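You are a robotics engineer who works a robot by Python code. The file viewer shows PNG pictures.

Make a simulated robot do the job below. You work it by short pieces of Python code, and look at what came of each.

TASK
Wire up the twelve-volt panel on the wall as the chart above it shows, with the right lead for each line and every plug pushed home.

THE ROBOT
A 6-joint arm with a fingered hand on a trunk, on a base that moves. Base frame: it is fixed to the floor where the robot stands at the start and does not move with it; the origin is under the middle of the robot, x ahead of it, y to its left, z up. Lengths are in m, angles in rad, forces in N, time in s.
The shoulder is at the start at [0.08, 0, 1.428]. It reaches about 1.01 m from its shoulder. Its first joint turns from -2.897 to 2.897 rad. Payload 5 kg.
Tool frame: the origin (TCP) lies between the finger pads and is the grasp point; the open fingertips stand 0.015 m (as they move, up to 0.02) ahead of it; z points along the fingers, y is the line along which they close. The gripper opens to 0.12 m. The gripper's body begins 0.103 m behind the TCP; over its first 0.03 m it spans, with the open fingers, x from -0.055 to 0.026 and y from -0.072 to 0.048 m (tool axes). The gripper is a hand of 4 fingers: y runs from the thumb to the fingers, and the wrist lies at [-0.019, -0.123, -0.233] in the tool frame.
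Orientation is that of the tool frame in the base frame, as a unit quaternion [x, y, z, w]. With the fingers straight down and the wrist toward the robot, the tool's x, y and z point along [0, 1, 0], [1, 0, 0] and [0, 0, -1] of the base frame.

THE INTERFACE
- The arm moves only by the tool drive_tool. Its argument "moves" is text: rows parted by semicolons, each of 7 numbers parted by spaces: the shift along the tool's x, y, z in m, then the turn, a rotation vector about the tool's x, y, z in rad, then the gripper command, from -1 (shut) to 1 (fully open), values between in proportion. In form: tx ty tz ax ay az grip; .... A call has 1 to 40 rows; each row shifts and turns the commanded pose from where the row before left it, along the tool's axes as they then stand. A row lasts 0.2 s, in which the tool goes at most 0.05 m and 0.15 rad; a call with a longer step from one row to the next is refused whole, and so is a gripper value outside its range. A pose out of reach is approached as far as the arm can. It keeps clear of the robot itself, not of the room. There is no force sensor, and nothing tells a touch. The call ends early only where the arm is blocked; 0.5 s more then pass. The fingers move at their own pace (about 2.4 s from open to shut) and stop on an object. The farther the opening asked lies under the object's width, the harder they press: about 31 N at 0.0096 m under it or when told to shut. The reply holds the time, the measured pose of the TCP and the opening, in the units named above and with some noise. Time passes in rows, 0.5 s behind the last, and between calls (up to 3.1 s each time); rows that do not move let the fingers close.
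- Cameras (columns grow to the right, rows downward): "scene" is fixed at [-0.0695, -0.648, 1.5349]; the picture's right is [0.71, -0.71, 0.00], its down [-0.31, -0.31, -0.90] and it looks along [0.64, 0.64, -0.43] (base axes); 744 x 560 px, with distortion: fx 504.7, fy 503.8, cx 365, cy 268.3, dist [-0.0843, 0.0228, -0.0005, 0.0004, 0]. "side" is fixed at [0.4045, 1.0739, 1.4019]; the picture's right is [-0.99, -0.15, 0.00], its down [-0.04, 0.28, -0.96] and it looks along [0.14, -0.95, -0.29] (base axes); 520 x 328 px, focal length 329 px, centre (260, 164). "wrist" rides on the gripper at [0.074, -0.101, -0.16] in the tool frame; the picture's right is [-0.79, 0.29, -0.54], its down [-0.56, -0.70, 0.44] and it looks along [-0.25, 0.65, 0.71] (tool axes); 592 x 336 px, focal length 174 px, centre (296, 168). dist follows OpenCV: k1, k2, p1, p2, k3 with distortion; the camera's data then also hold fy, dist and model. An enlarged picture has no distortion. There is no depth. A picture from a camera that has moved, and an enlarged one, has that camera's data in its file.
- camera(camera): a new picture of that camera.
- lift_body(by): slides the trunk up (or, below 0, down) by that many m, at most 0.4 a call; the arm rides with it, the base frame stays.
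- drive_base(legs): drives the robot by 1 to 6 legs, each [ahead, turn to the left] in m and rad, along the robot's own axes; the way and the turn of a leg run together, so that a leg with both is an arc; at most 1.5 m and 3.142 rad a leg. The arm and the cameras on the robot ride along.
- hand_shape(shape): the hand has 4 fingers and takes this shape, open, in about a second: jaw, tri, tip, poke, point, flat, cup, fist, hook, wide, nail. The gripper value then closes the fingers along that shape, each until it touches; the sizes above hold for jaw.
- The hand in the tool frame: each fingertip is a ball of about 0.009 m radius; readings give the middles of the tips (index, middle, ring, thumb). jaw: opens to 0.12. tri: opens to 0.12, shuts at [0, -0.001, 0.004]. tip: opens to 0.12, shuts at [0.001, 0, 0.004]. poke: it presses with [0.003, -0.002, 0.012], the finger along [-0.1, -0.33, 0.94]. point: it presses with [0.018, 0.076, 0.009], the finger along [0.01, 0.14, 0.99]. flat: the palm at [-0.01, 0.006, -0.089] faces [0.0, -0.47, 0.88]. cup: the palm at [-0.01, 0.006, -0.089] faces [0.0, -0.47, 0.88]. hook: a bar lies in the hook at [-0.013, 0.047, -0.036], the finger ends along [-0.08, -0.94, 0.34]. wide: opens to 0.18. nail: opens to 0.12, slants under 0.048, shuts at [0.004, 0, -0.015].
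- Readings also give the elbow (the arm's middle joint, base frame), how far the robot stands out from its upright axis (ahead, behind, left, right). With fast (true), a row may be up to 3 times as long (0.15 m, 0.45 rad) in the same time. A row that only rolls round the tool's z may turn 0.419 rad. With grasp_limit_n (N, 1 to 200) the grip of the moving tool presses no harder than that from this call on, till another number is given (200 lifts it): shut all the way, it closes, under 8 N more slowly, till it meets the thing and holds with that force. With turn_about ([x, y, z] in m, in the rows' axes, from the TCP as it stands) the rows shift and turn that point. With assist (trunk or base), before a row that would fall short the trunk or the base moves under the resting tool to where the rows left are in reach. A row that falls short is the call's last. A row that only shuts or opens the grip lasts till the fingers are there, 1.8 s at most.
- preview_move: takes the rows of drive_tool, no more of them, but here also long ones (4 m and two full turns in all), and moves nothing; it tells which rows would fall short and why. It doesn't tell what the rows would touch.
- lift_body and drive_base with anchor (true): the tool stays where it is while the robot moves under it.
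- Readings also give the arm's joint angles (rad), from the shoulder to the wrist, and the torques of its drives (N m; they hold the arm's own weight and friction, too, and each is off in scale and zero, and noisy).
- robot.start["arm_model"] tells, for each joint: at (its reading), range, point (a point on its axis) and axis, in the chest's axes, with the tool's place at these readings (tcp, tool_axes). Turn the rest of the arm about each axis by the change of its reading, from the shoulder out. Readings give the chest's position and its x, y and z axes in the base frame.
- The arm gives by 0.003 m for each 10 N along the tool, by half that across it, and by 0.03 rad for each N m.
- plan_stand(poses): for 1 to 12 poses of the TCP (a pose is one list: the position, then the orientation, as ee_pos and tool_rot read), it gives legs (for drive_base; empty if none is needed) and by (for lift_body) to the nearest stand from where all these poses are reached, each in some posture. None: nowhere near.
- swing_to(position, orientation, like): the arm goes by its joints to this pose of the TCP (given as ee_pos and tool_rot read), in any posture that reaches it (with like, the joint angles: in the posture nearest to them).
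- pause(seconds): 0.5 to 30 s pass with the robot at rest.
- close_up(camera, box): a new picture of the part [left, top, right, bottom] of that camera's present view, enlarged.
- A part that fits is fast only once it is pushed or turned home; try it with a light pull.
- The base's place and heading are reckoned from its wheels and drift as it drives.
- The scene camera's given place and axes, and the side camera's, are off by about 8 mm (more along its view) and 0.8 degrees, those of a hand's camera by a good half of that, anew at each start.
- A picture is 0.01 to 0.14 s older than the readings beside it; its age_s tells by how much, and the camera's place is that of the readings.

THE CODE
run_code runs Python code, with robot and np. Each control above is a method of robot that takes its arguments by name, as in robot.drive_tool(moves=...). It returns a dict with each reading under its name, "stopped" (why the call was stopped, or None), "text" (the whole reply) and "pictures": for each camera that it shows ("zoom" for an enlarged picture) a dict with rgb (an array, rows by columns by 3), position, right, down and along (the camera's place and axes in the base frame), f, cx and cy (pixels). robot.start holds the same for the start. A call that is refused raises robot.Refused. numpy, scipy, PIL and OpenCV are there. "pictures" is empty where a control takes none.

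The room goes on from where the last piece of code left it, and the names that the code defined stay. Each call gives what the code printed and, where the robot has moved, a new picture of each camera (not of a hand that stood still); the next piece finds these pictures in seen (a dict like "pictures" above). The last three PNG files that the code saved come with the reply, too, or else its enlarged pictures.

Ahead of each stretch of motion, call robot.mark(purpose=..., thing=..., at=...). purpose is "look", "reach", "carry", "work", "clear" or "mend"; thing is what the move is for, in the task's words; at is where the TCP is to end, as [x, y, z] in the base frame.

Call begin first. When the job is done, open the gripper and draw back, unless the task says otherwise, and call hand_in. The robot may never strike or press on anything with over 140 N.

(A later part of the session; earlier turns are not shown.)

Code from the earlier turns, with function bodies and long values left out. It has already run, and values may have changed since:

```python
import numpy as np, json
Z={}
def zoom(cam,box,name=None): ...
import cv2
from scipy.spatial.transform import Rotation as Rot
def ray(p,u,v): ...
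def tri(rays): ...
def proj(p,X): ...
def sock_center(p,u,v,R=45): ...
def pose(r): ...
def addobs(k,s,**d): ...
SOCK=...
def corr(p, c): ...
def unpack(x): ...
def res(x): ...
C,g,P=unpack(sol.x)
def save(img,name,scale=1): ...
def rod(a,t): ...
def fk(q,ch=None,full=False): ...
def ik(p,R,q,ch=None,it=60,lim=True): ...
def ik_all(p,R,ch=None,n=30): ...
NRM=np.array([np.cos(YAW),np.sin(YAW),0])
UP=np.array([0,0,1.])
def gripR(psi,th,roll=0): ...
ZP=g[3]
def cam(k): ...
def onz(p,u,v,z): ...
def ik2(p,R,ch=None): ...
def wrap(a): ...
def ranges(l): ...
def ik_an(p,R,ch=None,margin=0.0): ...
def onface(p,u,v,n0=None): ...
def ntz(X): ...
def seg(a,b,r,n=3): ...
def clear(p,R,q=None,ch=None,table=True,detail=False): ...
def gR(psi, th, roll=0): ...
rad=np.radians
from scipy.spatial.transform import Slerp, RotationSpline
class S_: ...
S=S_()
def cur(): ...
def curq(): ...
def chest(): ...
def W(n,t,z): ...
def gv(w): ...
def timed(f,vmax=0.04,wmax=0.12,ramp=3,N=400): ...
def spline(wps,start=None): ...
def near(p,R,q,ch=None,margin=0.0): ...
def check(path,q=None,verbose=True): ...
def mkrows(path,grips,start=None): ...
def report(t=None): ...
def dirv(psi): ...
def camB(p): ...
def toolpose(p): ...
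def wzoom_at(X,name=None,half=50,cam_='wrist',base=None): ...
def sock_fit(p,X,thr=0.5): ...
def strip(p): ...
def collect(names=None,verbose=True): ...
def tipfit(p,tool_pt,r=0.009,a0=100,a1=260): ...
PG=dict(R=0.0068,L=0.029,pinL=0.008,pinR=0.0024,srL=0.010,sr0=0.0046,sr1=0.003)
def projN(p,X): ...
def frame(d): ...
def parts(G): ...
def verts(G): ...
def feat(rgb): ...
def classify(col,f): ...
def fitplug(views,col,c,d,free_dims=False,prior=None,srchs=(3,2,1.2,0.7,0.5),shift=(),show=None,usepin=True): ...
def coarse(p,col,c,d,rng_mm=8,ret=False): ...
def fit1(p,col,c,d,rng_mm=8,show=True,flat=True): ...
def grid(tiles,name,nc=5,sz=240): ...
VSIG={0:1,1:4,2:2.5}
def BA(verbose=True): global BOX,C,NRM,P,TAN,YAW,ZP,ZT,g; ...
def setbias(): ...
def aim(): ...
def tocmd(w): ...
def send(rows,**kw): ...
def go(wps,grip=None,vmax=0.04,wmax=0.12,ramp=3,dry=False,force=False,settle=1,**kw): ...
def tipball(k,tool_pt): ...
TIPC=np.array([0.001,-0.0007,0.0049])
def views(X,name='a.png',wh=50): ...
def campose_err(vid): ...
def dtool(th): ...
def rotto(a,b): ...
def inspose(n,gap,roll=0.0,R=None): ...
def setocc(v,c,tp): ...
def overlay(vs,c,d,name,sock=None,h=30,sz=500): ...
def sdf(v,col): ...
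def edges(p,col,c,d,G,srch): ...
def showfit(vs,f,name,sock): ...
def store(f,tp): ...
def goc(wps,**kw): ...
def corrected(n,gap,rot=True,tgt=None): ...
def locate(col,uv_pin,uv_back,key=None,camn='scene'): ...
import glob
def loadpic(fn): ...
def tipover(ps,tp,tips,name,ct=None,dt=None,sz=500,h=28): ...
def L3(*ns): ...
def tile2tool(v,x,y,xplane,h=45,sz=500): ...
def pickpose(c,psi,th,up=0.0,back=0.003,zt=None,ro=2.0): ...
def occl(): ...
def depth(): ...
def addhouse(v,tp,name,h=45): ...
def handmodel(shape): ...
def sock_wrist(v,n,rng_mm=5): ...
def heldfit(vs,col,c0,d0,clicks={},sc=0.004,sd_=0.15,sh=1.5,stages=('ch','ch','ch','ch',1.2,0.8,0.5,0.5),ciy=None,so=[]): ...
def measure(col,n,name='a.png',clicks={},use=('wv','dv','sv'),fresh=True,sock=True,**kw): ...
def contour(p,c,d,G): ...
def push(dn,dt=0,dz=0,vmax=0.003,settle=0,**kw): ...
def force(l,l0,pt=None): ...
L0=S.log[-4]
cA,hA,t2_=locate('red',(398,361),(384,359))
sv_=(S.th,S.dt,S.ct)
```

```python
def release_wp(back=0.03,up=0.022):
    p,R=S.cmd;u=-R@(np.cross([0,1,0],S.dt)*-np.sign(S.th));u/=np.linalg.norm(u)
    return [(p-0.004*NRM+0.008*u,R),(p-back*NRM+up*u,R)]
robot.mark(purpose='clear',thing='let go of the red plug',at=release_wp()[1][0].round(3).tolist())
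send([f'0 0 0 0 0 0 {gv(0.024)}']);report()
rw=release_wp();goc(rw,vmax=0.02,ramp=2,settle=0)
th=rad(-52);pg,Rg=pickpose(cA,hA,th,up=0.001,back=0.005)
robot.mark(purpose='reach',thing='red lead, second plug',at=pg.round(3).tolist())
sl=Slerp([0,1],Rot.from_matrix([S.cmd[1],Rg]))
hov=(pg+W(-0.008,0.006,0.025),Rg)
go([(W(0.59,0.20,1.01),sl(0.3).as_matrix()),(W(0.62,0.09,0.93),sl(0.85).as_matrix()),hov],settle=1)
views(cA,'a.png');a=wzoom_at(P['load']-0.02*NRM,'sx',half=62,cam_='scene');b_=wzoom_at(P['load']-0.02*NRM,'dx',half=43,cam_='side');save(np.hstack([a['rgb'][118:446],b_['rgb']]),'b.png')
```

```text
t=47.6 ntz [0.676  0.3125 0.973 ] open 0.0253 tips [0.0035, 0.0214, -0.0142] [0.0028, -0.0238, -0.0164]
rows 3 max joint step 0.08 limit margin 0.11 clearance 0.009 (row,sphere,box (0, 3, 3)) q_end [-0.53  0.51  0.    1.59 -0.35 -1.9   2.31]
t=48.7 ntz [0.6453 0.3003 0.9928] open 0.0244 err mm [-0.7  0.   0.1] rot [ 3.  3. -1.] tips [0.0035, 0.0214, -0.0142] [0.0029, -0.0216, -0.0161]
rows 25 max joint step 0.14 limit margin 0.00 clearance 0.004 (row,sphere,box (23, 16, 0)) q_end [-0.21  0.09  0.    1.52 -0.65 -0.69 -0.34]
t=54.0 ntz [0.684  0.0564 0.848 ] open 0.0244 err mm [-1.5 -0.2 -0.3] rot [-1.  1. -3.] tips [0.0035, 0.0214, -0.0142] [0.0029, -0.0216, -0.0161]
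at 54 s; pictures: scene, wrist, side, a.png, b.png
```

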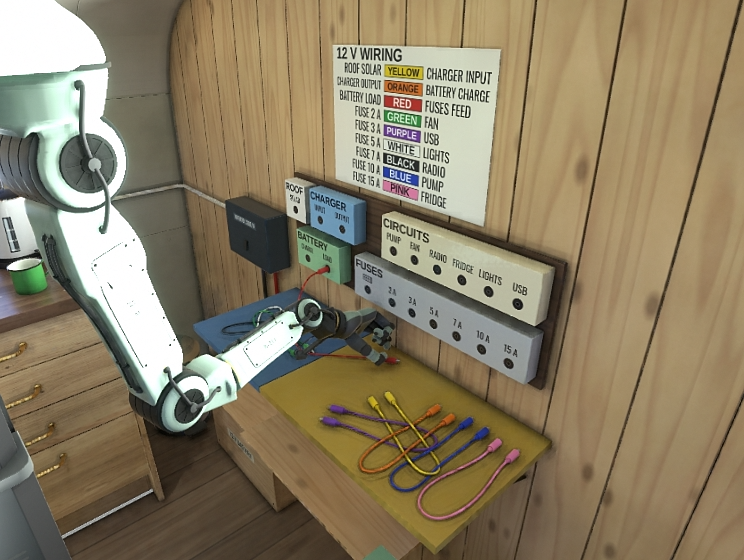

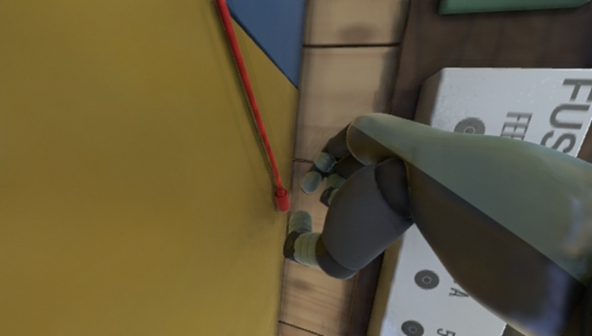

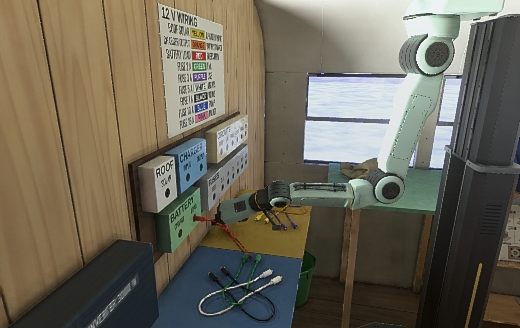

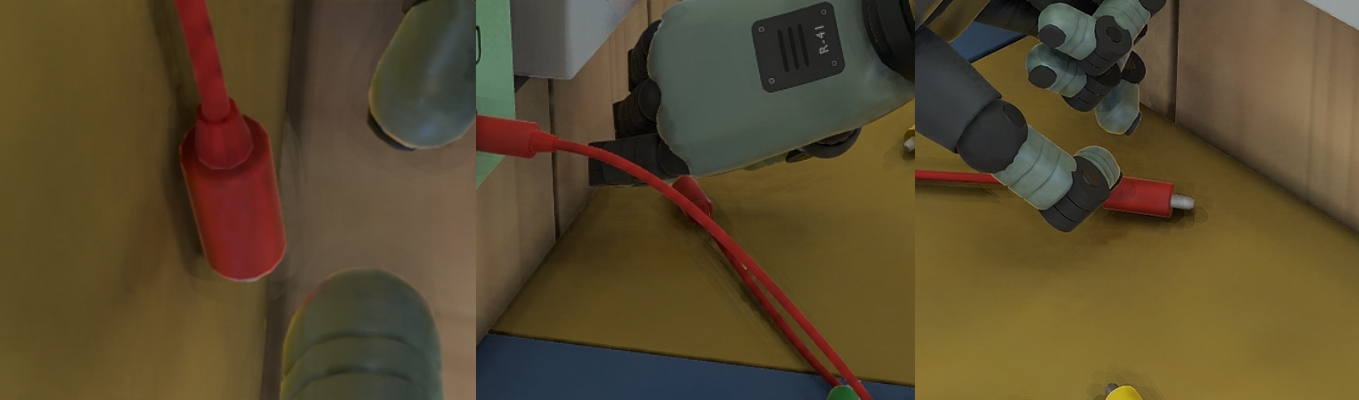

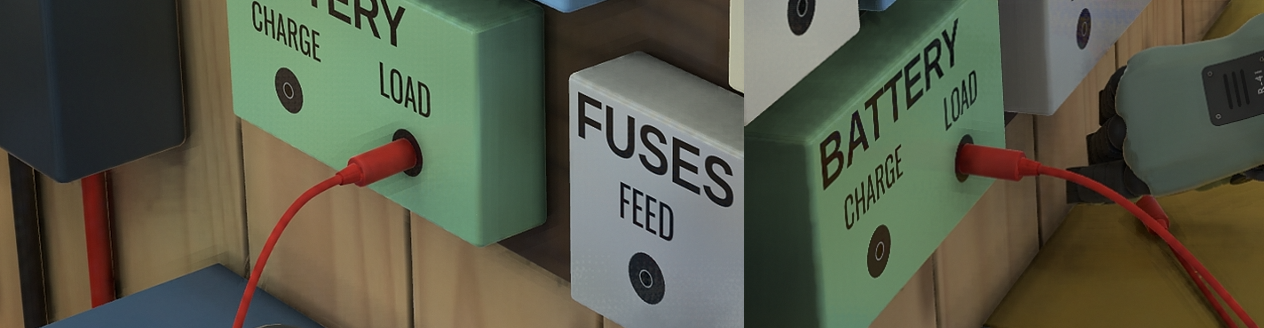

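```python
def refine(col,c,psi,name='a.png',use=('wv','sv','dv')):
    wzoom_at(c,'wv');wzoom_at(c,'dv',half=43,cam_='side');wzoom_at(c,'sv',half=62,cam_='scene')
    tp=toolpose(Z['wv']);vs=[setocc(cam(k),c,tp) for k in use]
    d=dirv(psi)
    f=fitplug(vs,col,c,d,prior=lambda c2,d2:[(c2[2]-ZP)/0.0005,d2[2]/0.03,*((d2-d)/0.1),*((c2-c)/0.004)],srchs=(2,1.5,1,0.6,0.5),shift=(0,),show=name)
    ps=np.arctan2(f['d'][1],f['d'][0]);print('moved',(ntz(f['c']-c)*1000).round(1),'heading',np.degrees(ps).round(1),'n',f['n'],'wrist offs',f['offs'][0].round(1))
    return f['c'],ps
def pinch(c,psi,th,back,press=0.001,F0=6,ro=2.0):
    S.th=th;pg,Rg=pickpose(c,psi,th,up=-press,back=back,ro=ro);S.pg=(pg,Rg)
    S.L0=S.log[-1]
    go([(pg+0.008*UP,Rg),(pg,Rg)],vmax=0.012,ramp=2,settle=0)
    S.dt=dtool(th);S.ct=TIPC+back*S.dt+Rg.T@np.array([0,0,-0.005])
    print('force',force(S.log[-1],S.L0)[0])
    send(['0 0 0 0 0 0 -1'],grasp_limit_n=F0);report();print('force',force(S.log[-1],S.L0)[0])
cA,hA=refine('red',cA,hA,use=('wv','sv'))
S.bias=(W(-0.0007,0,-0.0003),np.eye(3))
pinch(cA,hA,th,0.005,press=0.0005)
views(cA,'b.png')
```

```text
moved [-0.2  0.2 -0.1] heading -57.2 n [38, 74] wrist offs [-0.1  0.1]
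rows 4 max joint step 0.03 limit margin 1.06 clearance 0.002 (row,sphere,box (3, 27, 6)) q_end [-0.19  0.11  0.    1.42 -0.67 -0.6  -0.32]
t=55.3 ntz [0.6945 0.0502 0.8225] open 0.0244 err mm [ 1.1 -0.7  0.7] rot [-1.  2.  4.] tips [0.0035, 0.0214, -0.0142] [0.0024, -0.0223, -0.0169]
force [ 2.6  0.2 -4.9]
t=56.0 ntz [0.6931 0.0514 0.8224] open 0.0158 tips [0.0047, 0.015, -0.0142] [0.0027, -0.0181, -0.0173]
force [ 0.5 -0.5 -4.2]
at 56 s; pictures: scene, wrist, side, a.png, b.png
```

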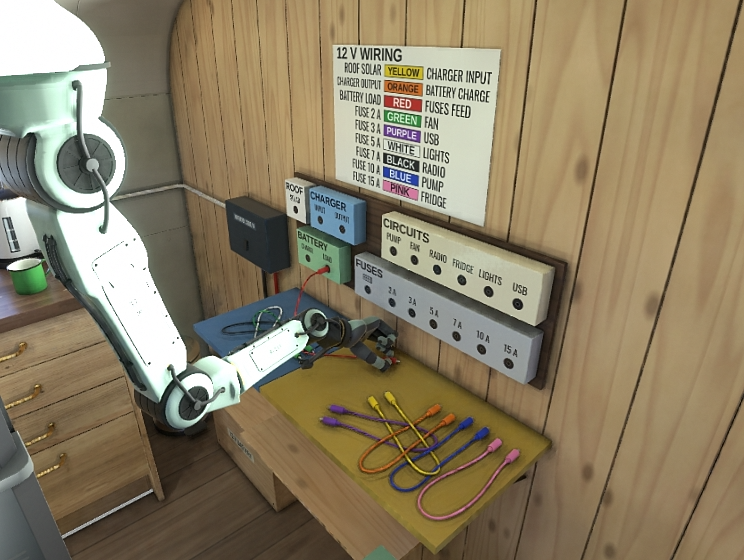

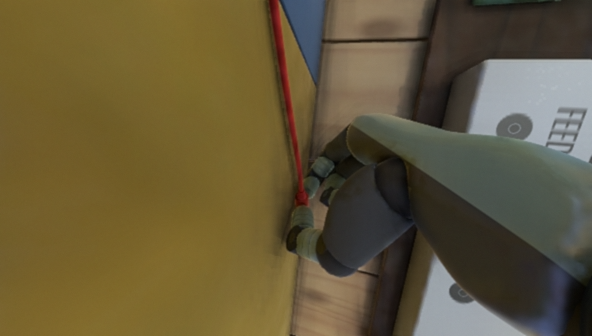

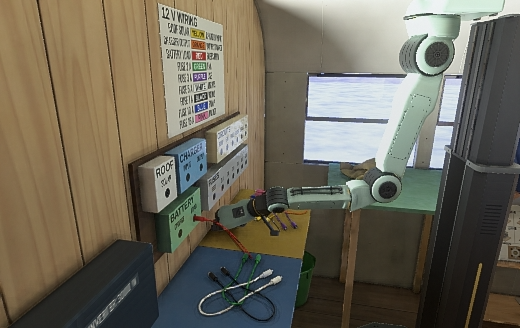

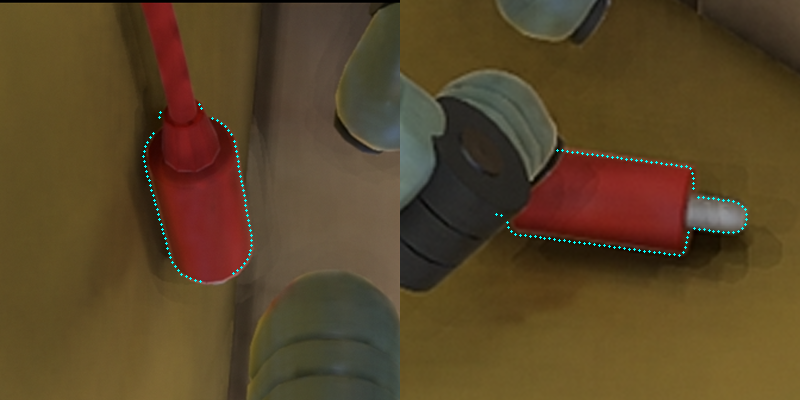

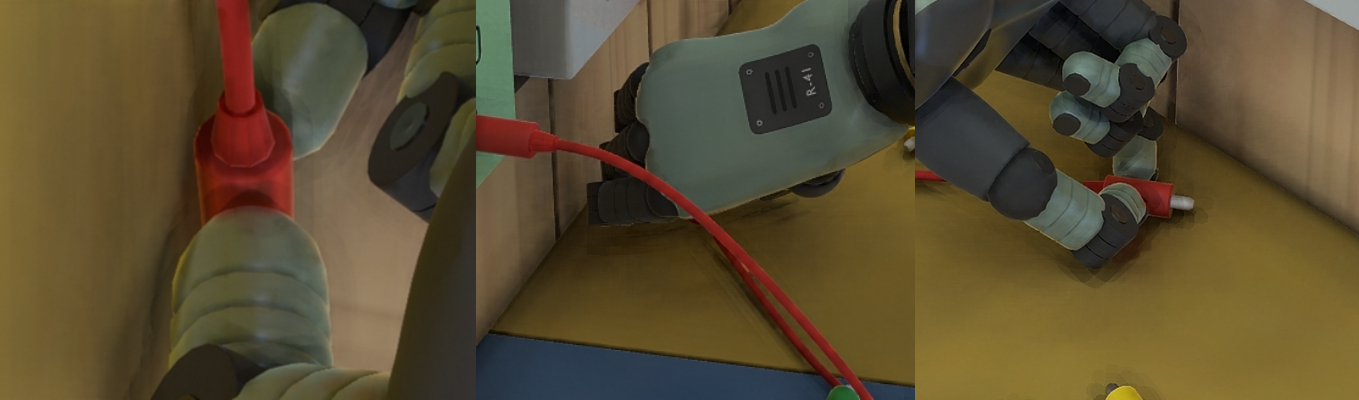

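```python
send(['0 0 0 0 0 0 -1'],grasp_limit_n=8);report()
robot.mark(purpose='carry',thing='red lead, second plug, to FUSES FEED',at=(P['feed']-0.02*NRM).round(3).tolist())
pg,Rg=S.pg
go([(pg+W(-0.003,0.002,0.008),Rg),(pg+W(-0.03,0.01,0.02),Rg)],vmax=0.012,ramp=2,settle=0)
send(['0 0 0 0 0 0 -1'],grasp_limit_n=16);report()
f=measure('red',None,use=('wv','sv'))
```

```text
t=56.9 ntz [0.6932 0.0511 0.8225] open 0.0089 tips [0.0056, 0.0118, -0.0148] [0.0032, -0.0159, -0.017]
rows 5 max joint step 0.04 limit margin 1.00 clearance 0.007 (row,sphere,box (0, 27, 6)) q_end [-0.23  0.04  0.    1.57 -0.66 -0.68 -0.34]
t=58.4 ntz [0.662  0.0601 0.8409] open 0.0087 err mm [-1.4 -0.7 -0.9] rot [-1. -1.  2.] tips [0.0056, 0.0118, -0.0148] [0.0032, -0.0159, -0.017]
t=59.0 ntz [0.662  0.06   0.8407] open 0.0083 tips [0.0056, 0.0118, -0.0148] [0.0032, -0.0159, -0.017]
dir [ 0.7   -0.709 -0.082] hand err [-0.7  0.7 -0.2] n [16, 68] sd tip [1.32 1.11 1.23] tip-sock mm None
plug centre from tips mm: along 7.0 side 1.3 below 4.4 tips apart 27.9 tilt 57.0
at 59 s; pictures: scene, wrist, side, a.png
```

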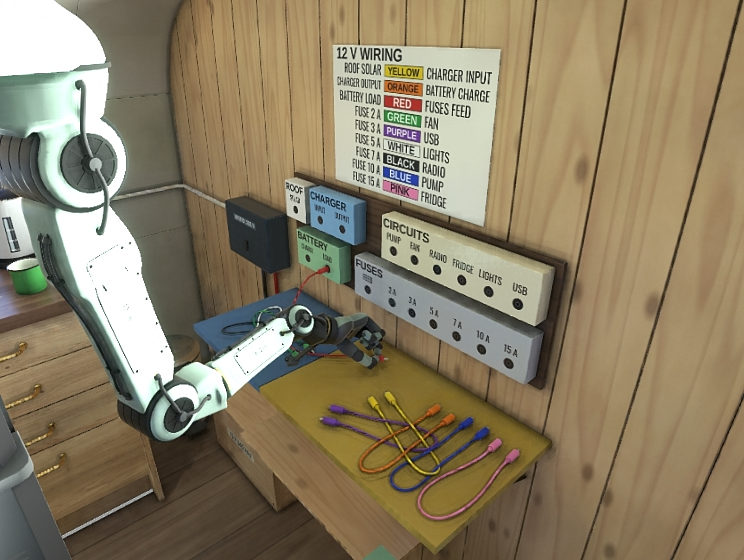

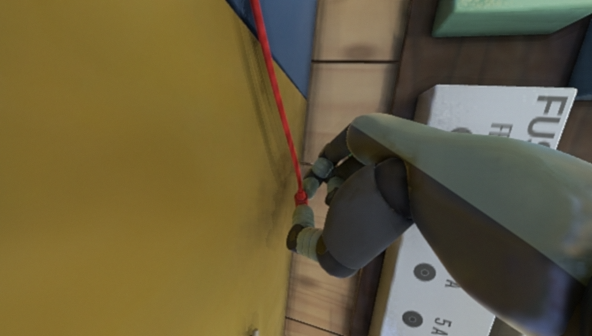

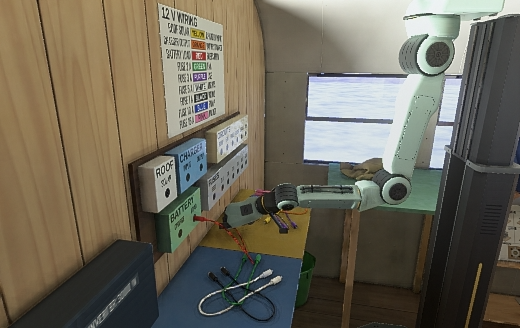

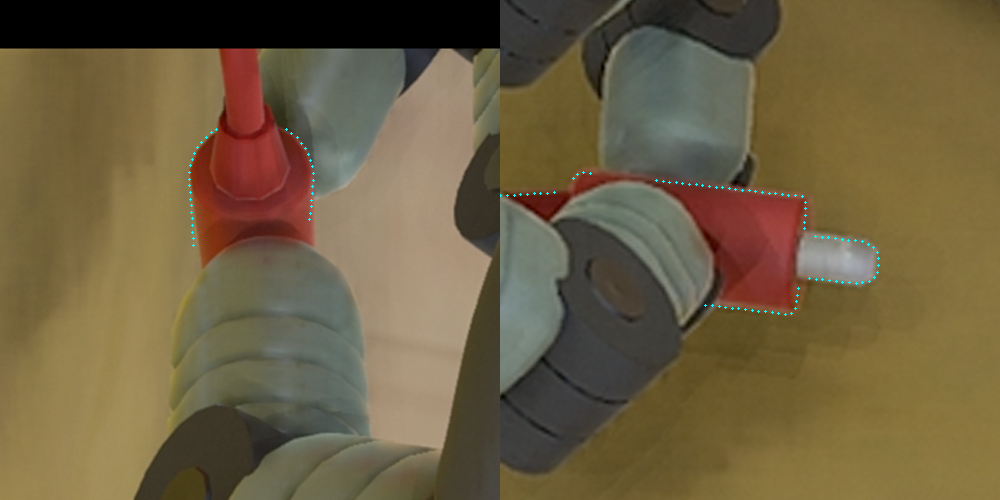

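```python
S.dt=(S.dt+dtool(S.th))/2;S.dt/=np.linalg.norm(S.dt)
t1=inspose('feed',0.008,rad(0))
S.bias=(W(-0.0005,0.0005,-0.0005),np.eye(3))
go([(W(0.625,0.10,0.90),Slerp([0,1],Rot.from_matrix([Rg,t1[1]]))(0.5).as_matrix()),(t1[0]+W(-0.018,-0.004,-0.006),t1[1]),t1],vmax=0.03,settle=2)
f=measure('red','feed')
```

```text
rows 10 max joint step 0.26 limit margin 0.60 clearance 0.019 (row,sphere,box (9, 30, 0)) q_end [-0.01  0.11  0.    1.9   0.6  -1.09 -1.78]
t=61.6 ntz [0.6695 0.148  0.983 ] open 0.0071 err mm [-0.4 -0.1 -0.4] rot [ 4. -1.  4.] tips [0.0049, 0.0109, -0.0143] [0.0032, -0.0159, -0.017]
socket in wrist view None
dir [ 0.999 -0.012  0.046] hand err [ 0.1 -0.6 -0.7] n [23, 0, 13] sd tip [1.13 1.33 0.94] tip-sock mm [-5.2 -0.3 -1.5]
plug centre from tips mm: along 7.9 side 1.7 below 4.9 tips apart 27.0 tilt 52.0
at 62 s; pictures: scene, wrist, side, a.png
```

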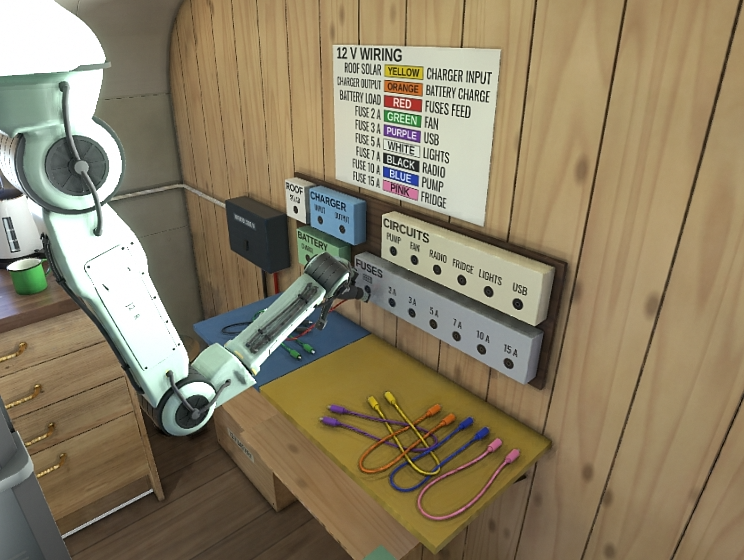

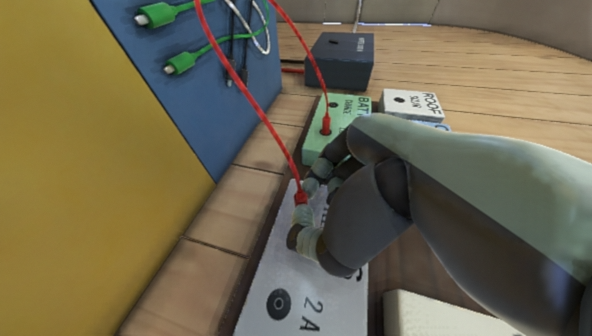

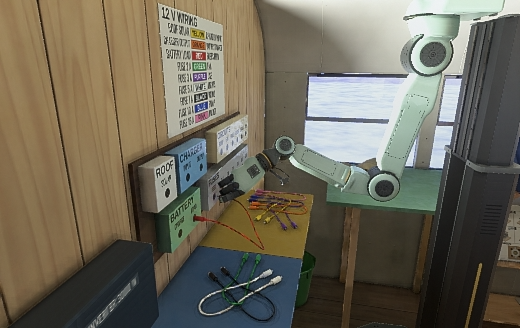

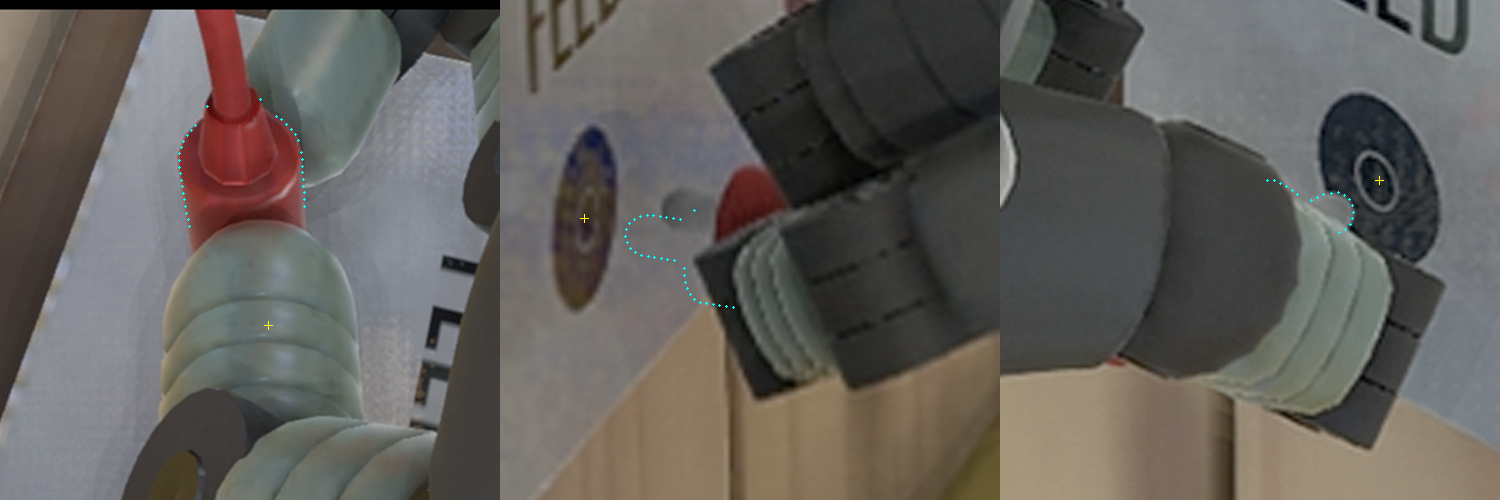

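```python
def overlay(vs,c,d,name,sock=None,h=30,sz=500):
    tiles=[];S.tt=[]
    for v in vs:
        pm=v['f']/((c-v['position'])@v['along'])/1000;uv=projN(v,c+0.008*d)[0];sc=sz/(2*h*pm);S.tt.append((uv,sc,sz))
        M=np.array([[sc,0,sz/2-(uv[0]-.5)*sc],[0,sc,sz/2-(uv[1]-.5)*sc]]);im=cv2.warpAffine(v['rgb'],M,(sz,sz),flags=cv2.INTER_CUBIC)
        im=(255*(im/255.)**0.75).astype(np.uint8)
        T=lambda x:tuple(((x-uv)*sc+sz/2).round().astype(int).tolist())
        for k in contour(v,c,d,PG)[0]: cv2.circle(im,T(k[4]),1,(0,255,255),-1)
        if sock is not None: cv2.drawMarker(im,T(projN(v,P[sock])[0]),(255,255,0),cv2.MARKER_CROSS,9,1)
        tiles.append(im)
    save(np.hstack(tiles),name)
def click(*pts):
    out={}
    for x,y in pts:
        j=int(x//500);uv,sc,sz=S.tt[j];out[j]=uv+(np.array([x-500*j,y])-sz/2)/sc
    return out
def other_socks(n,maxd=0.15):
    base=robot.camera(camera='wrist')['pictures']['wrist'];bc=corr(base,C['w']);so=[]
    for m in SOCK:
        d=P[m]-bc['position']
        if m==n or m in S.used or np.linalg.norm(P[m]-P[n])>maxd or d@bc['along']<0.08 or (d@NRM)/np.linalg.norm(d)<0.2: continue
        u,v=proj(bc,P[m])
        if not(10<u<582 and 10<v<326) or (u>330 and v>110 and v<215+(u-400)*0.7): continue
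        wzoom_at(P[m],'wo',base=base);vv=cam('wo');o=sock_fit(vv,P[m])
        if o and abs(o[1]-1)<0.05: so.append((strip(vv),m,o[0],0.5))
    return so
def measure(col,n,name='a.png',clicks={},use=('wv','dv','sv'),fresh=True,sock=True,**kw):
    if fresh:
        S.so=other_socks(n) if (n and sock) else []
        X=cur()[0]+cur()[1]@(S.ct+0.012*S.dt)
        wzoom_at(X,'wv');wzoom_at(X,'dv',half=43,cam_='side');wzoom_at(X,'sv',half=62,cam_='scene');S.pri=(S.ct,S.dt)
    tp=toolpose(Z['wv']);c0=tp[0]+tp[1]@S.pri[0];d0=tp[1]@S.pri[1]
    vs=[setocc(cam(k),c0,tp) for k in use];so=list(S.so)
    if n and sock and S.th>0:
        o=sock_wrist(vs[0],n)
        if o and o[1]>0.17: so+=[(vs[0],n,o[0],0.15)]
        print('socket in wrist view',None if o is None else ((o[0]-projN(vs[0],P[n])[0]).round(1),round(float(o[1]),2)),end=' ')
    print('others',[s[1] for s in S.so])
    f=heldfit(vs,col,c0,d0,clicks=clicks,ciy=tp[1][:,1],so=so,**kw);showfit(vs,f,name,n);store(f,tp);S.vs=vs;depth()
    return f
showfit(S.vs,f,'a.png','feed');ck=click((682,208),(1333,213))
S.ct=TIPC+0.005*dtool(S.th)+gR(0,S.th).T@np.array([0,0,-0.004])
f=measure('red','feed',clicks=ck)
```

```text
dir [ 0.999 -0.012  0.046] hand err [ 0.1 -0.6 -0.7] n [23, 0, 13] sd tip [1.13 1.33 0.94] tip-sock mm [-5.2 -0.3 -1.5]
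others ['f2']
dir [ 0.995 -0.018  0.099] hand err [-2.9 -0.7  1.2] n [25, 15, 8] sd tip [0.14 0.21 0.14] tip-sock mm [-9.4 -1.1  2.5]
plug centre from tips mm: along 6.7 side 1.1 below 4.4 tips apart 27.0 tilt 48.9
at 62 s; pictures: a.png
```

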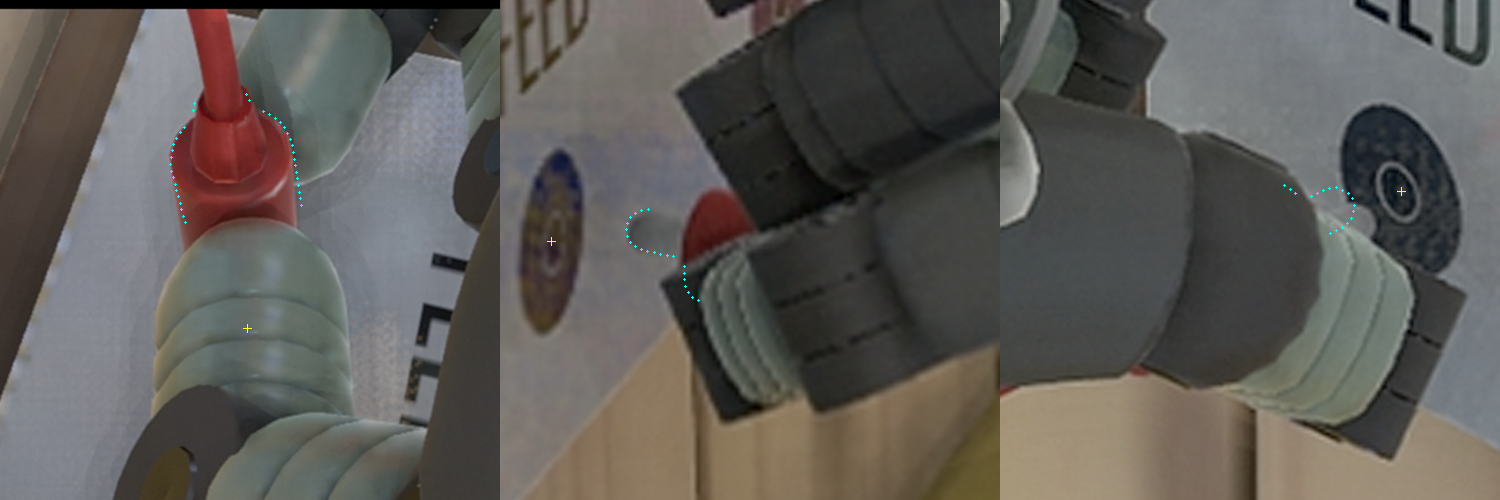

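```python
f=measure('red','feed',clicks=click((648,231),(1354,223)),fresh=False)
```

```text
others ['f2']
dir [ 0.99  -0.116  0.075] hand err [-2.9 -0.9  0.8] n [25, 15, 12] sd tip [0.13 0.18 0.11] tip-sock mm [-8.5 -4.1  1. ]
plug centre from tips mm: along 7.6 side 0.7 below 4.8 tips apart 27.0 tilt 50.3
at 62 s; pictures: a.png
```

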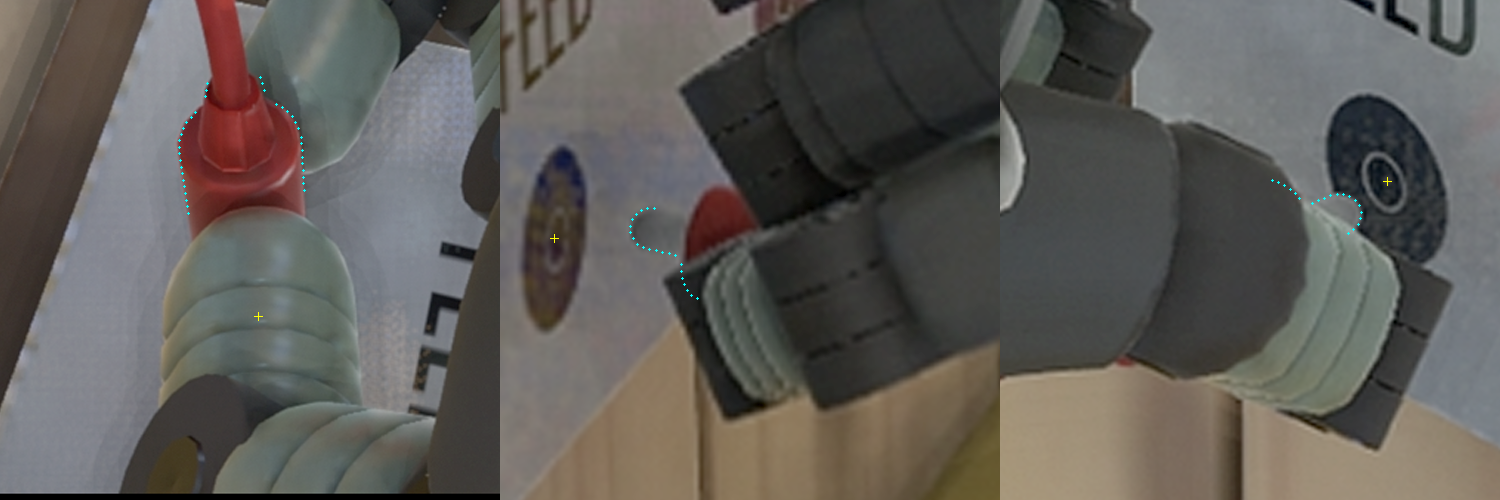

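```python
tg=W(1,-0.02,0.02)
pp=corrected('feed',-0.0097,tgt=tg);print(clear(*pp,detail=True))
robot.mark(purpose='work',thing='push red plug home in FUSES FEED',at=pp[0].round(3).tolist())
goc([corrected('feed',0.002,tgt=tg)],vmax=0.005,wmax=0.05,ramp=2,settle=1);L0=S.log[-1]
f=measure('red','feed',stages=(1.5,1.2,0.8,0.5),sc=0.001,sd_=0.04)
```

```text
(np.float64(0.001365222365514238), (np.int64(30), np.int64(0)))
rows 4 max joint step 0.04 limit margin 0.67 clearance 0.013 (row,sphere,box (3, 30, 0)) q_end [ 0.03  0.17  0.    1.84  0.69 -1.21 -1.85]
t=62.7 ntz [0.6772 0.1501 0.9841] open 0.0071 err mm [ 0.6 -0.3  0.4] rot [ 3. -1. -6.] tips [0.0049, 0.0109, -0.0143] [0.0032, -0.0159, -0.017]
others ['f2']
dir [ 1.    -0.005  0.016] hand err [0.1 0.3 0. ] n [26, 9, 0] sd tip [1.5 0.9 0.4] tip-sock mm [-0.6  1.   0.2]
plug centre from tips mm: along 7.7 side 0.8 below 4.9 tips apart 27.0 tilt 50.4
at 63 s; pictures: scene, wrist, side, a.png
```

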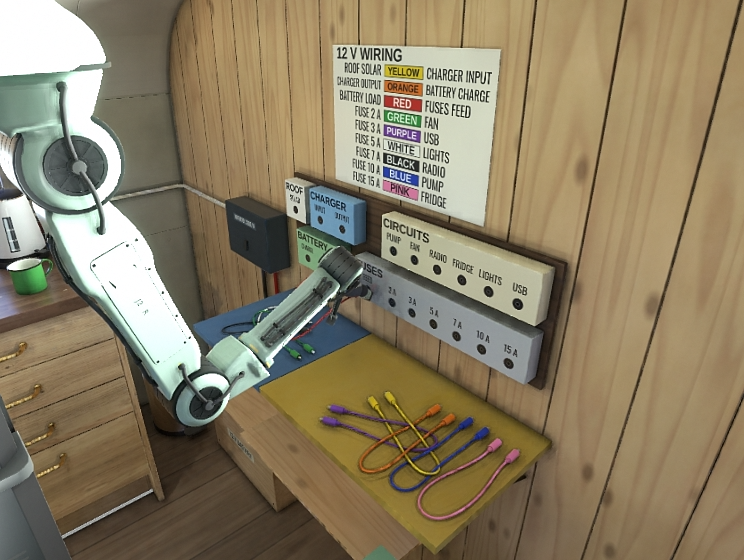

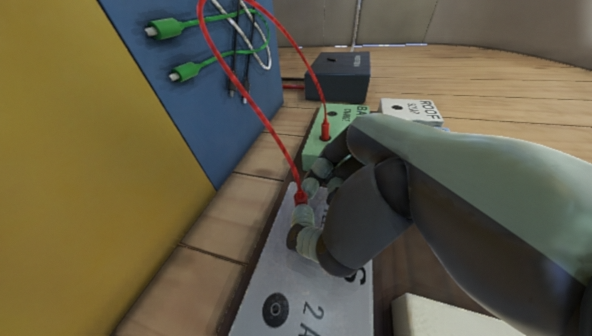

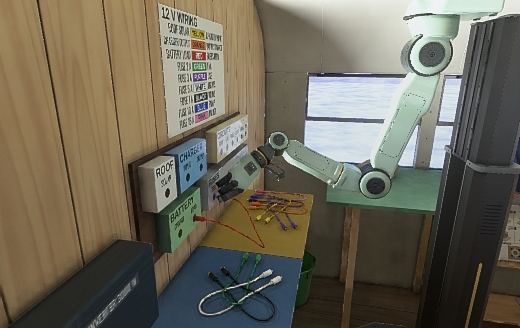

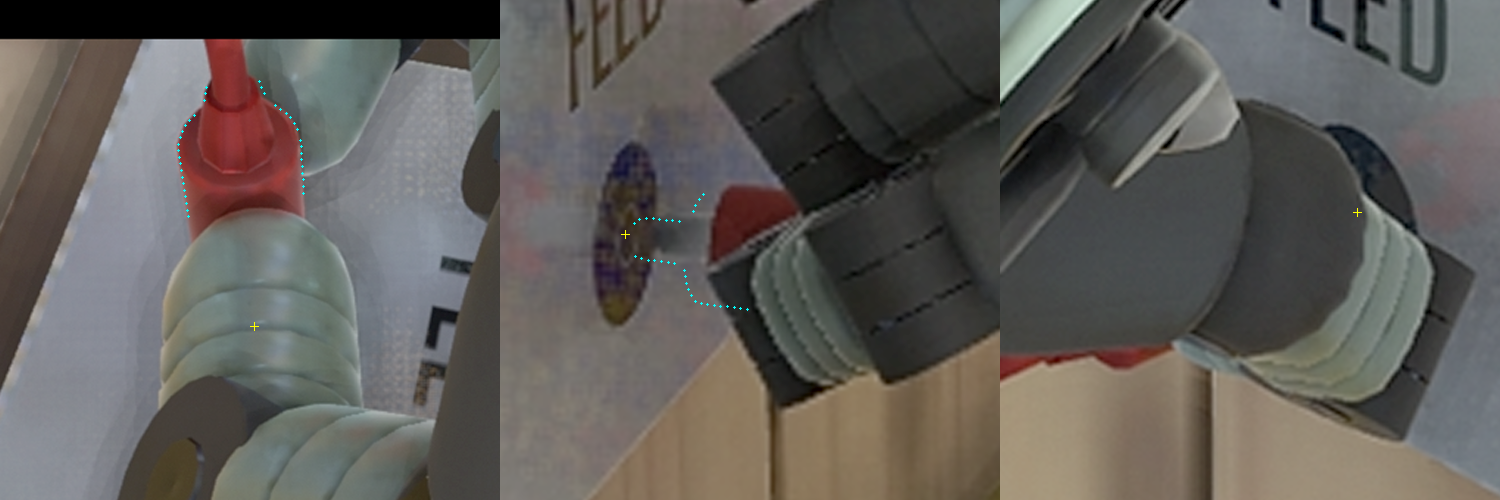

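```python
ck=click((675,238))
b=collect()
for v in range(5,S.nv+1): VSIG[v]=5
BA()
S.so=other_socks('feed')
f=measure('red','feed',clicks=ck,fresh=False,stages=(1.5,1.2,0.8,0.5),sc=0.001,sd_=0.04,sh=2.5)
```

```text
view 10 [('solar', [-0.0, -0.1]), ('charge', [-0.1, -0.1]), ('f2', [-0.2, 0.3])]
cost 28.5 418 {'s': array([ 0.0068, -0.0109, -0.0211,  0.0093,  0.0007, -0.0004]), 'd': array([ 0.0024, -0.0017,  0.0067, -0.0062, -0.0009, -0.0048]), 'w': array([-0.004 , -0.0007,  0.0104,  0.0035,  0.003 ,  0.0097])} [-0.0667  0.693   0.7429  0.8265]
sd [0.0022 0.0009 0.0021 0.0006 0.0015 0.0009 0.0013 0.0009 0.002  0.0006 0.0016 0.001  0.0007 0.0006 0.0011 0.0014 0.0009 0.0008 0.0015 0.0011 0.0013 0.0009]
solar [0.693  0.4452 1.1144] moved [ 0.2 -0.1  0.1] sd [0.8 0.8 0.7]
load [0.6931 0.3077 0.9844] moved [ 0.2 -0.1  0.1] sd [0.8 0.6 0.8]
feed [0.6931 0.1477 0.9845] moved [ 0.3 -0.1  0.2] sd [0.9 0.5 0.8]
f2 [0.6931 0.0627 0.9846] moved [ 0.3 -0.1  0.2] sd [1.  0.5 0.8]
fan [ 0.693  -0.0012  1.1144] moved [ 0.3 -0.   0.1] sd [1.1 0.6 0.7]
f7 [ 0.693  -0.1291  0.9845] moved [ 0.3 -0.   0.1] sd [1.2 0.7 0.8]
usb [ 0.693  -0.257   1.1144] moved [ 0.4 -0.   0.1] sd [1.4 0.9 0.7]
redB [ 0.6778 -0.0097  0.8263] moved [ 0.3 -0.   0.2] sd [1.1 0.6 0.9]
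{0: [0.0, -0.0, -0.0, 0.1, 0.3, -0.0], 1: [0.3, 0.4, 0.8, -0.4, 0.4, 1.1], 2: [-0.9, -0.0, 0.6, 1.3, -0.1, -0.7], 3: [0.1, -0.4, -0.5, -0.3, -0.2, -0.4], 4: [0.1, 0.3, 0.1, 0.3, 0.2, 0.7], 5: [-1.0, -0.5, 0.6, -0.2, -0.5, -1.0], 6: [-0.2, 0.1, -0.0, -0.8, -0.5, -0.4], 8: [0.4, 0.6, -0.1, -1.5, -0.9, -0.1], 10: [-0.0, 0.0, 0.2, -0.4, 0.4, -0.2]}
tips [-0.6166  0.1543]
others ['f2']
dir [ 1.    -0.001  0.008] hand err [-2.9 -0.2  0.5] n [25, 20, 0] sd tip [0.35 0.93 0.4 ] tip-sock mm [-4.1  0.6  0.5]
plug centre from tips mm: along 7.6 side 0.7 below 4.6 tips apart 27.0 tilt 50.9
at 63 s; pictures: a.png
```

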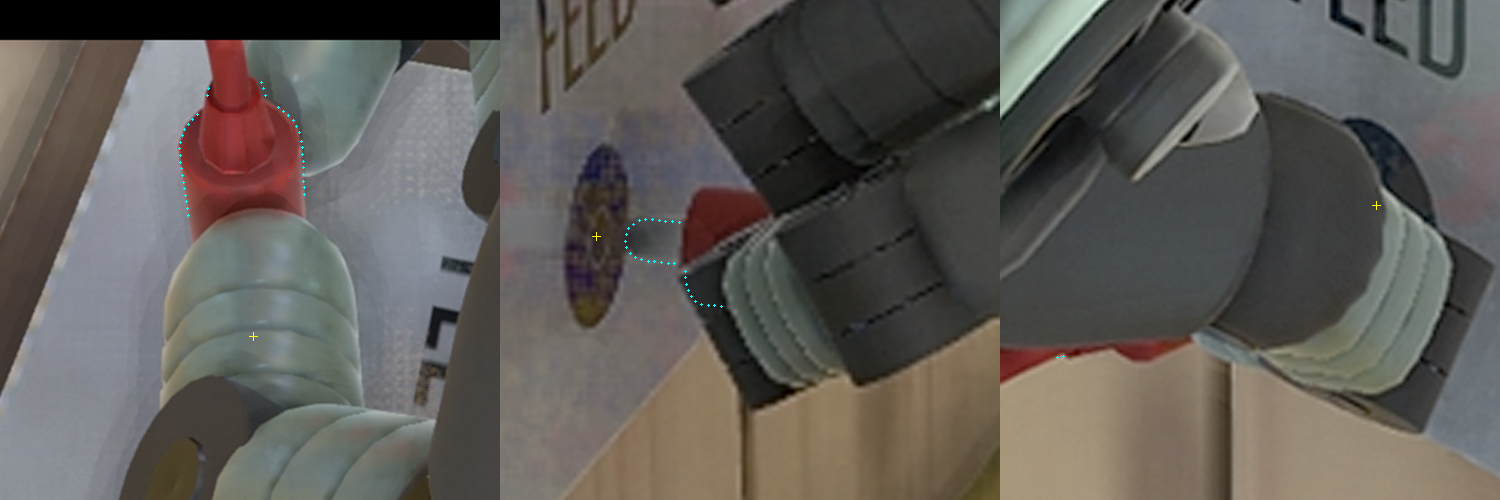

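```python
import inspect
def other_socks(n,maxd=0.35):
    base=robot.camera(camera='wrist')['pictures']['wrist'];bc=corr(base,C['w']);so=[]
    for m in SOCK:
        d=P[m]-bc['position']
        if m==n or m in S.used or np.linalg.norm(P[m]-P[n])>maxd or d@bc['along']<0.08 or (d@NRM)/np.linalg.norm(d)<0.2: continue
        u,v=proj(bc,P[m])
        if not(10<u<582 and 10<v<326) or (u>345 and v>115+(u-380)*0.2 and v<225+(u-410)*0.7): continue
        wzoom_at(P[m],'wo',base=base);vv=cam('wo');o=sock_fit(vv,P[m])
        if o and abs(o[1]-1)<0.05: so.append((strip(vv),m,o[0],0.15+1.2*np.linalg.norm(P[m]-P[n])))
    return so
_hf=heldfit
def heldfit(*a,ciy=None,**k): return _hf(*a,ciy=None if ciy is None else ciy*0.35,**k)
S.so=other_socks('feed');S.pri=(TIPC+0.005*dtool(S.th)+gR(0,S.th).T@np.array([0,0,-0.004]),S.dt)
f=measure('red','feed',clicks=click((646,241)),fresh=False,stages=('ch','ch',1.5,1.2,0.8,0.5),sc=0.003,sd_=0.1,sh=1.0)
```

```text
others ['solar', 'charge', 'f2']
dir [ 0.996  0.091 -0.001] hand err [0.1 0.  0.1] n [20, 22, 0] sd tip [0.32 1.03 0.43] tip-sock mm [-4.3  1.6  0.7]
plug centre from tips mm: along 4.5 side -0.6 below 3.7 tips apart 27.0 tilt 51.4
at 63 s; pictures: a.png
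```

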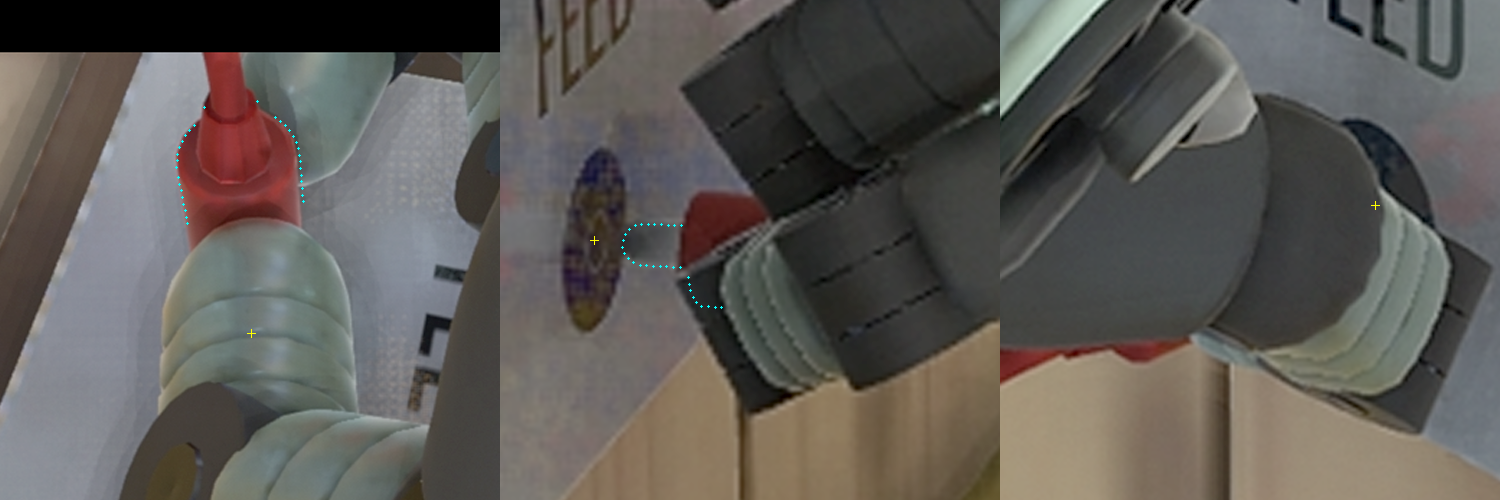

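```python
fs=sorted(glob.glob('pics/*_zoom.png'),key=lambda s:int(s.split('/')[1].split('_')[0]))
for fn in fs[-32:]:
    p=loadpic(fn);print(fn,p['position'],p['f'],p['cx'],p['cy'])
```

```text
pics/326_zoom.png [-0.0695 -0.648   1.5349] 3015.8 630.5 268.7
pics/328_zoom.png [0.4045 1.0739 1.4019] 1991.5 616.7 -168.6
pics/331_zoom.png [0.5102 0.101  0.8848] 1023.2 372.6 -23.6
pics/333_zoom.png [0.4045 1.0739 1.4019] 1964.2 462.8 -214.7
pics/335_zoom.png [-0.0695 -0.648   1.5349] 3002.8 221.6 -271.3
pics/339_zoom.png [0.5178 0.0932 0.8611] 1023.2 266.5 -47.2
pics/341_zoom.png [0.4045 1.0739 1.4019] 1964.2 462.8 -214.7
pics/343_zoom.png [-0.0695 -0.648   1.5349] 3002.8 221.6 -271.3
pics/349_zoom.png [0.4875 0.1051 0.8764] 1027.6 254.6 -86.6
pics/351_zoom.png [0.4045 1.0739 1.4019] 1991.5 429.3 -198.8
pics/353_zoom.png [-0.0695 -0.648   1.5349] 3004.9 263.9 -259.5
pics/357_zoom.png [0.4955 0.0255 1.0135] 1023.2 254.7 -70.7
pics/359_zoom.png [0.4045 1.0739 1.4019] 1991.5 501.9 -35.5
pics/361_zoom.png [-0.0695 -0.648   1.5349] 3020.1 390.1 136.6
pics/364_zoom.png [0.4955 0.0255 1.0135] 1023.2 396.2 -642.5
pics/366_zoom.png [0.4955 0.0255 1.0135] 1023.2 248.8 -70.7
pics/368_zoom.png [0.4045 1.0739 1.4019] 1991.5 501.9 -35.5
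pics/370_zoom.png [-0.0695 -0.648   1.5349] 3020.1 396.0 142.4
pics/373_zoom.png [0.5101 0.0104 1.0242] 1023.2 413.9 -654.3
pics/375_zoom.png [0.5101 0.0104 1.0242] 1027.6 248.6 -98.4
pics/377_zoom.png [0.4045 1.0739 1.4019] 1964.2 516.4 -29.8
pics/379_zoom.png [-0.0695 -0.648   1.5349] 3020.1 371.9 148.4
pics/382_zoom.png [0.5101 0.0104 1.0242] 1023.2 -299.4 524.6
pics/383_zoom.png [0.5101 0.0104 1.0242] 1023.2 -346.5 347.8
pics/384_zoom.png [0.5101 0.0104 1.0242] 1027.6 -408.5 120.6
pics/385_zoom.png [0.5101 0.0104 1.0242] 1023.2 83.8 489.3
pics/386_zoom.png [0.5101 0.0104 1.0242] 1023.2 260.6 -123.8
pics/387_zoom.png [0.5101 0.0104 1.0242] 1023.2 413.9 -654.3
pics/389_zoom.png [0.5101 0.0104 1.0242] 1023.2 413.9 -654.3
pics/391_zoom.png [0.5101 0.0104 1.0242] 1023.2 -299.4 524.6
pics/392_zoom.png [0.5101 0.0104 1.0242] 1027.6 82.9 487.7
pics/393_zoom.png [0.5101 0.0104 1.0242] 1023.2 413.9 -654.3
at 63 s; pictures: none, as the robot has not moved
```

```python
def occl(ft=None):
    ft=np.array(S.r['fingertips'] if ft is None else ft);i,m,r_,t=ft
    tIP=t+FG['tIP'];tMP=t+FG['tMP'];iD=i+FG['iD'];iP=i+FG['iP'];ex=np.array([1.,0,0])
    L=seg(t,tIP,.0098,4)+seg(tIP-.004*ex,tIP+.004*ex,.0115,2)+seg(tIP,tMP,.011,5)+seg(tMP,[0,-0.04,-0.11],.016,4)
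    L+=seg(i,iD,.009,3)+seg(iD-.004*ex,iD+.004*ex,.0095,2)+seg(iD,iP,.0095,4)+seg(iP-.004*ex,iP+.004*ex,.010,2)+seg(iP,[0.008,0.036,-0.088],.0105,5)
    L+=seg(FG['mP'],FG['mD'],.0098,4)+seg(FG['mD'],m,.009,3)+seg(FG['mP'],[-0.014,0.036,-0.088],.0105,5)+seg(FG['rP'],FG['rD'],.0098,4)+seg(FG['rD'],r_,.009,3)+seg(FG['rP'],[-0.036,0.036,-0.09],.0105,5)
    return np.array([l[0] for l in L]),np.array([l[1] for l in L])
FG=dict(tIP=[0,-0.026,-0.008],tMP=[-0.002,-0.034,-0.05],iD=[0,0.016,-0.006],iP=[0.001,0.036,-0.025],mP=[-0.014,0.035,-0.036],mD=[-0.0136,0.003,-0.035],rP=[-0.037,0.029,-0.040],rD=[-0.034,-0.004,-0.044])
def jointover(shots,name,sz=420,h=55):
    rows=[]
    for ids,ft in shots:
        vs=L3(*ids);tp=toolpose(loadpic(f'pics/{ids[0]}_zoom.png'));tiles=[];OC,OR=occl(ft)
        for v in vs:
            c=tp[0]+tp[1]@np.array([0,0,-0.028]);pm=v['f']/((c-v['position'])@v['along'])/1000;uv=projN(v,c)[0];sc=sz/(2*h*pm)
            M=np.array([[sc,0,sz/2-(uv[0]-.5)*sc],[0,sc,sz/2-(uv[1]-.5)*sc]]);im=cv2.warpAffine(v['rgb'],M,(sz,sz),flags=cv2.INTER_CUBIC);im=(255*(im/255.)**0.6).astype(np.uint8)
            m=np.zeros((sz,sz),np.uint8);X=tp[0]+OC@tp[1].T
            for x,r_ in zip(X,OR): cv2.circle(m,tuple(((projN(v,x)[0]-uv)*sc+sz/2).astype(int).tolist()),int(r_*v['f']/((x-v['position'])@v['along'])*sc),1,-1)
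            cv2.drawContours(im,cv2.findContours(m,cv2.RETR_LIST,cv2.CHAIN_APPROX_NONE)[0],-1,(255,255,0),1);tiles.append(im)
        rows.append(np.hstack(tiles))
    save(np.vstack(rows),name)
ftn=S.r['fingertips']
SH_=[((366,368,370),ftn),((349,351,353),ftn),((375,377,379),ftn)]
jointover(SH_,'a.png')
```

```text
at 63 s; pictures: a.png
```

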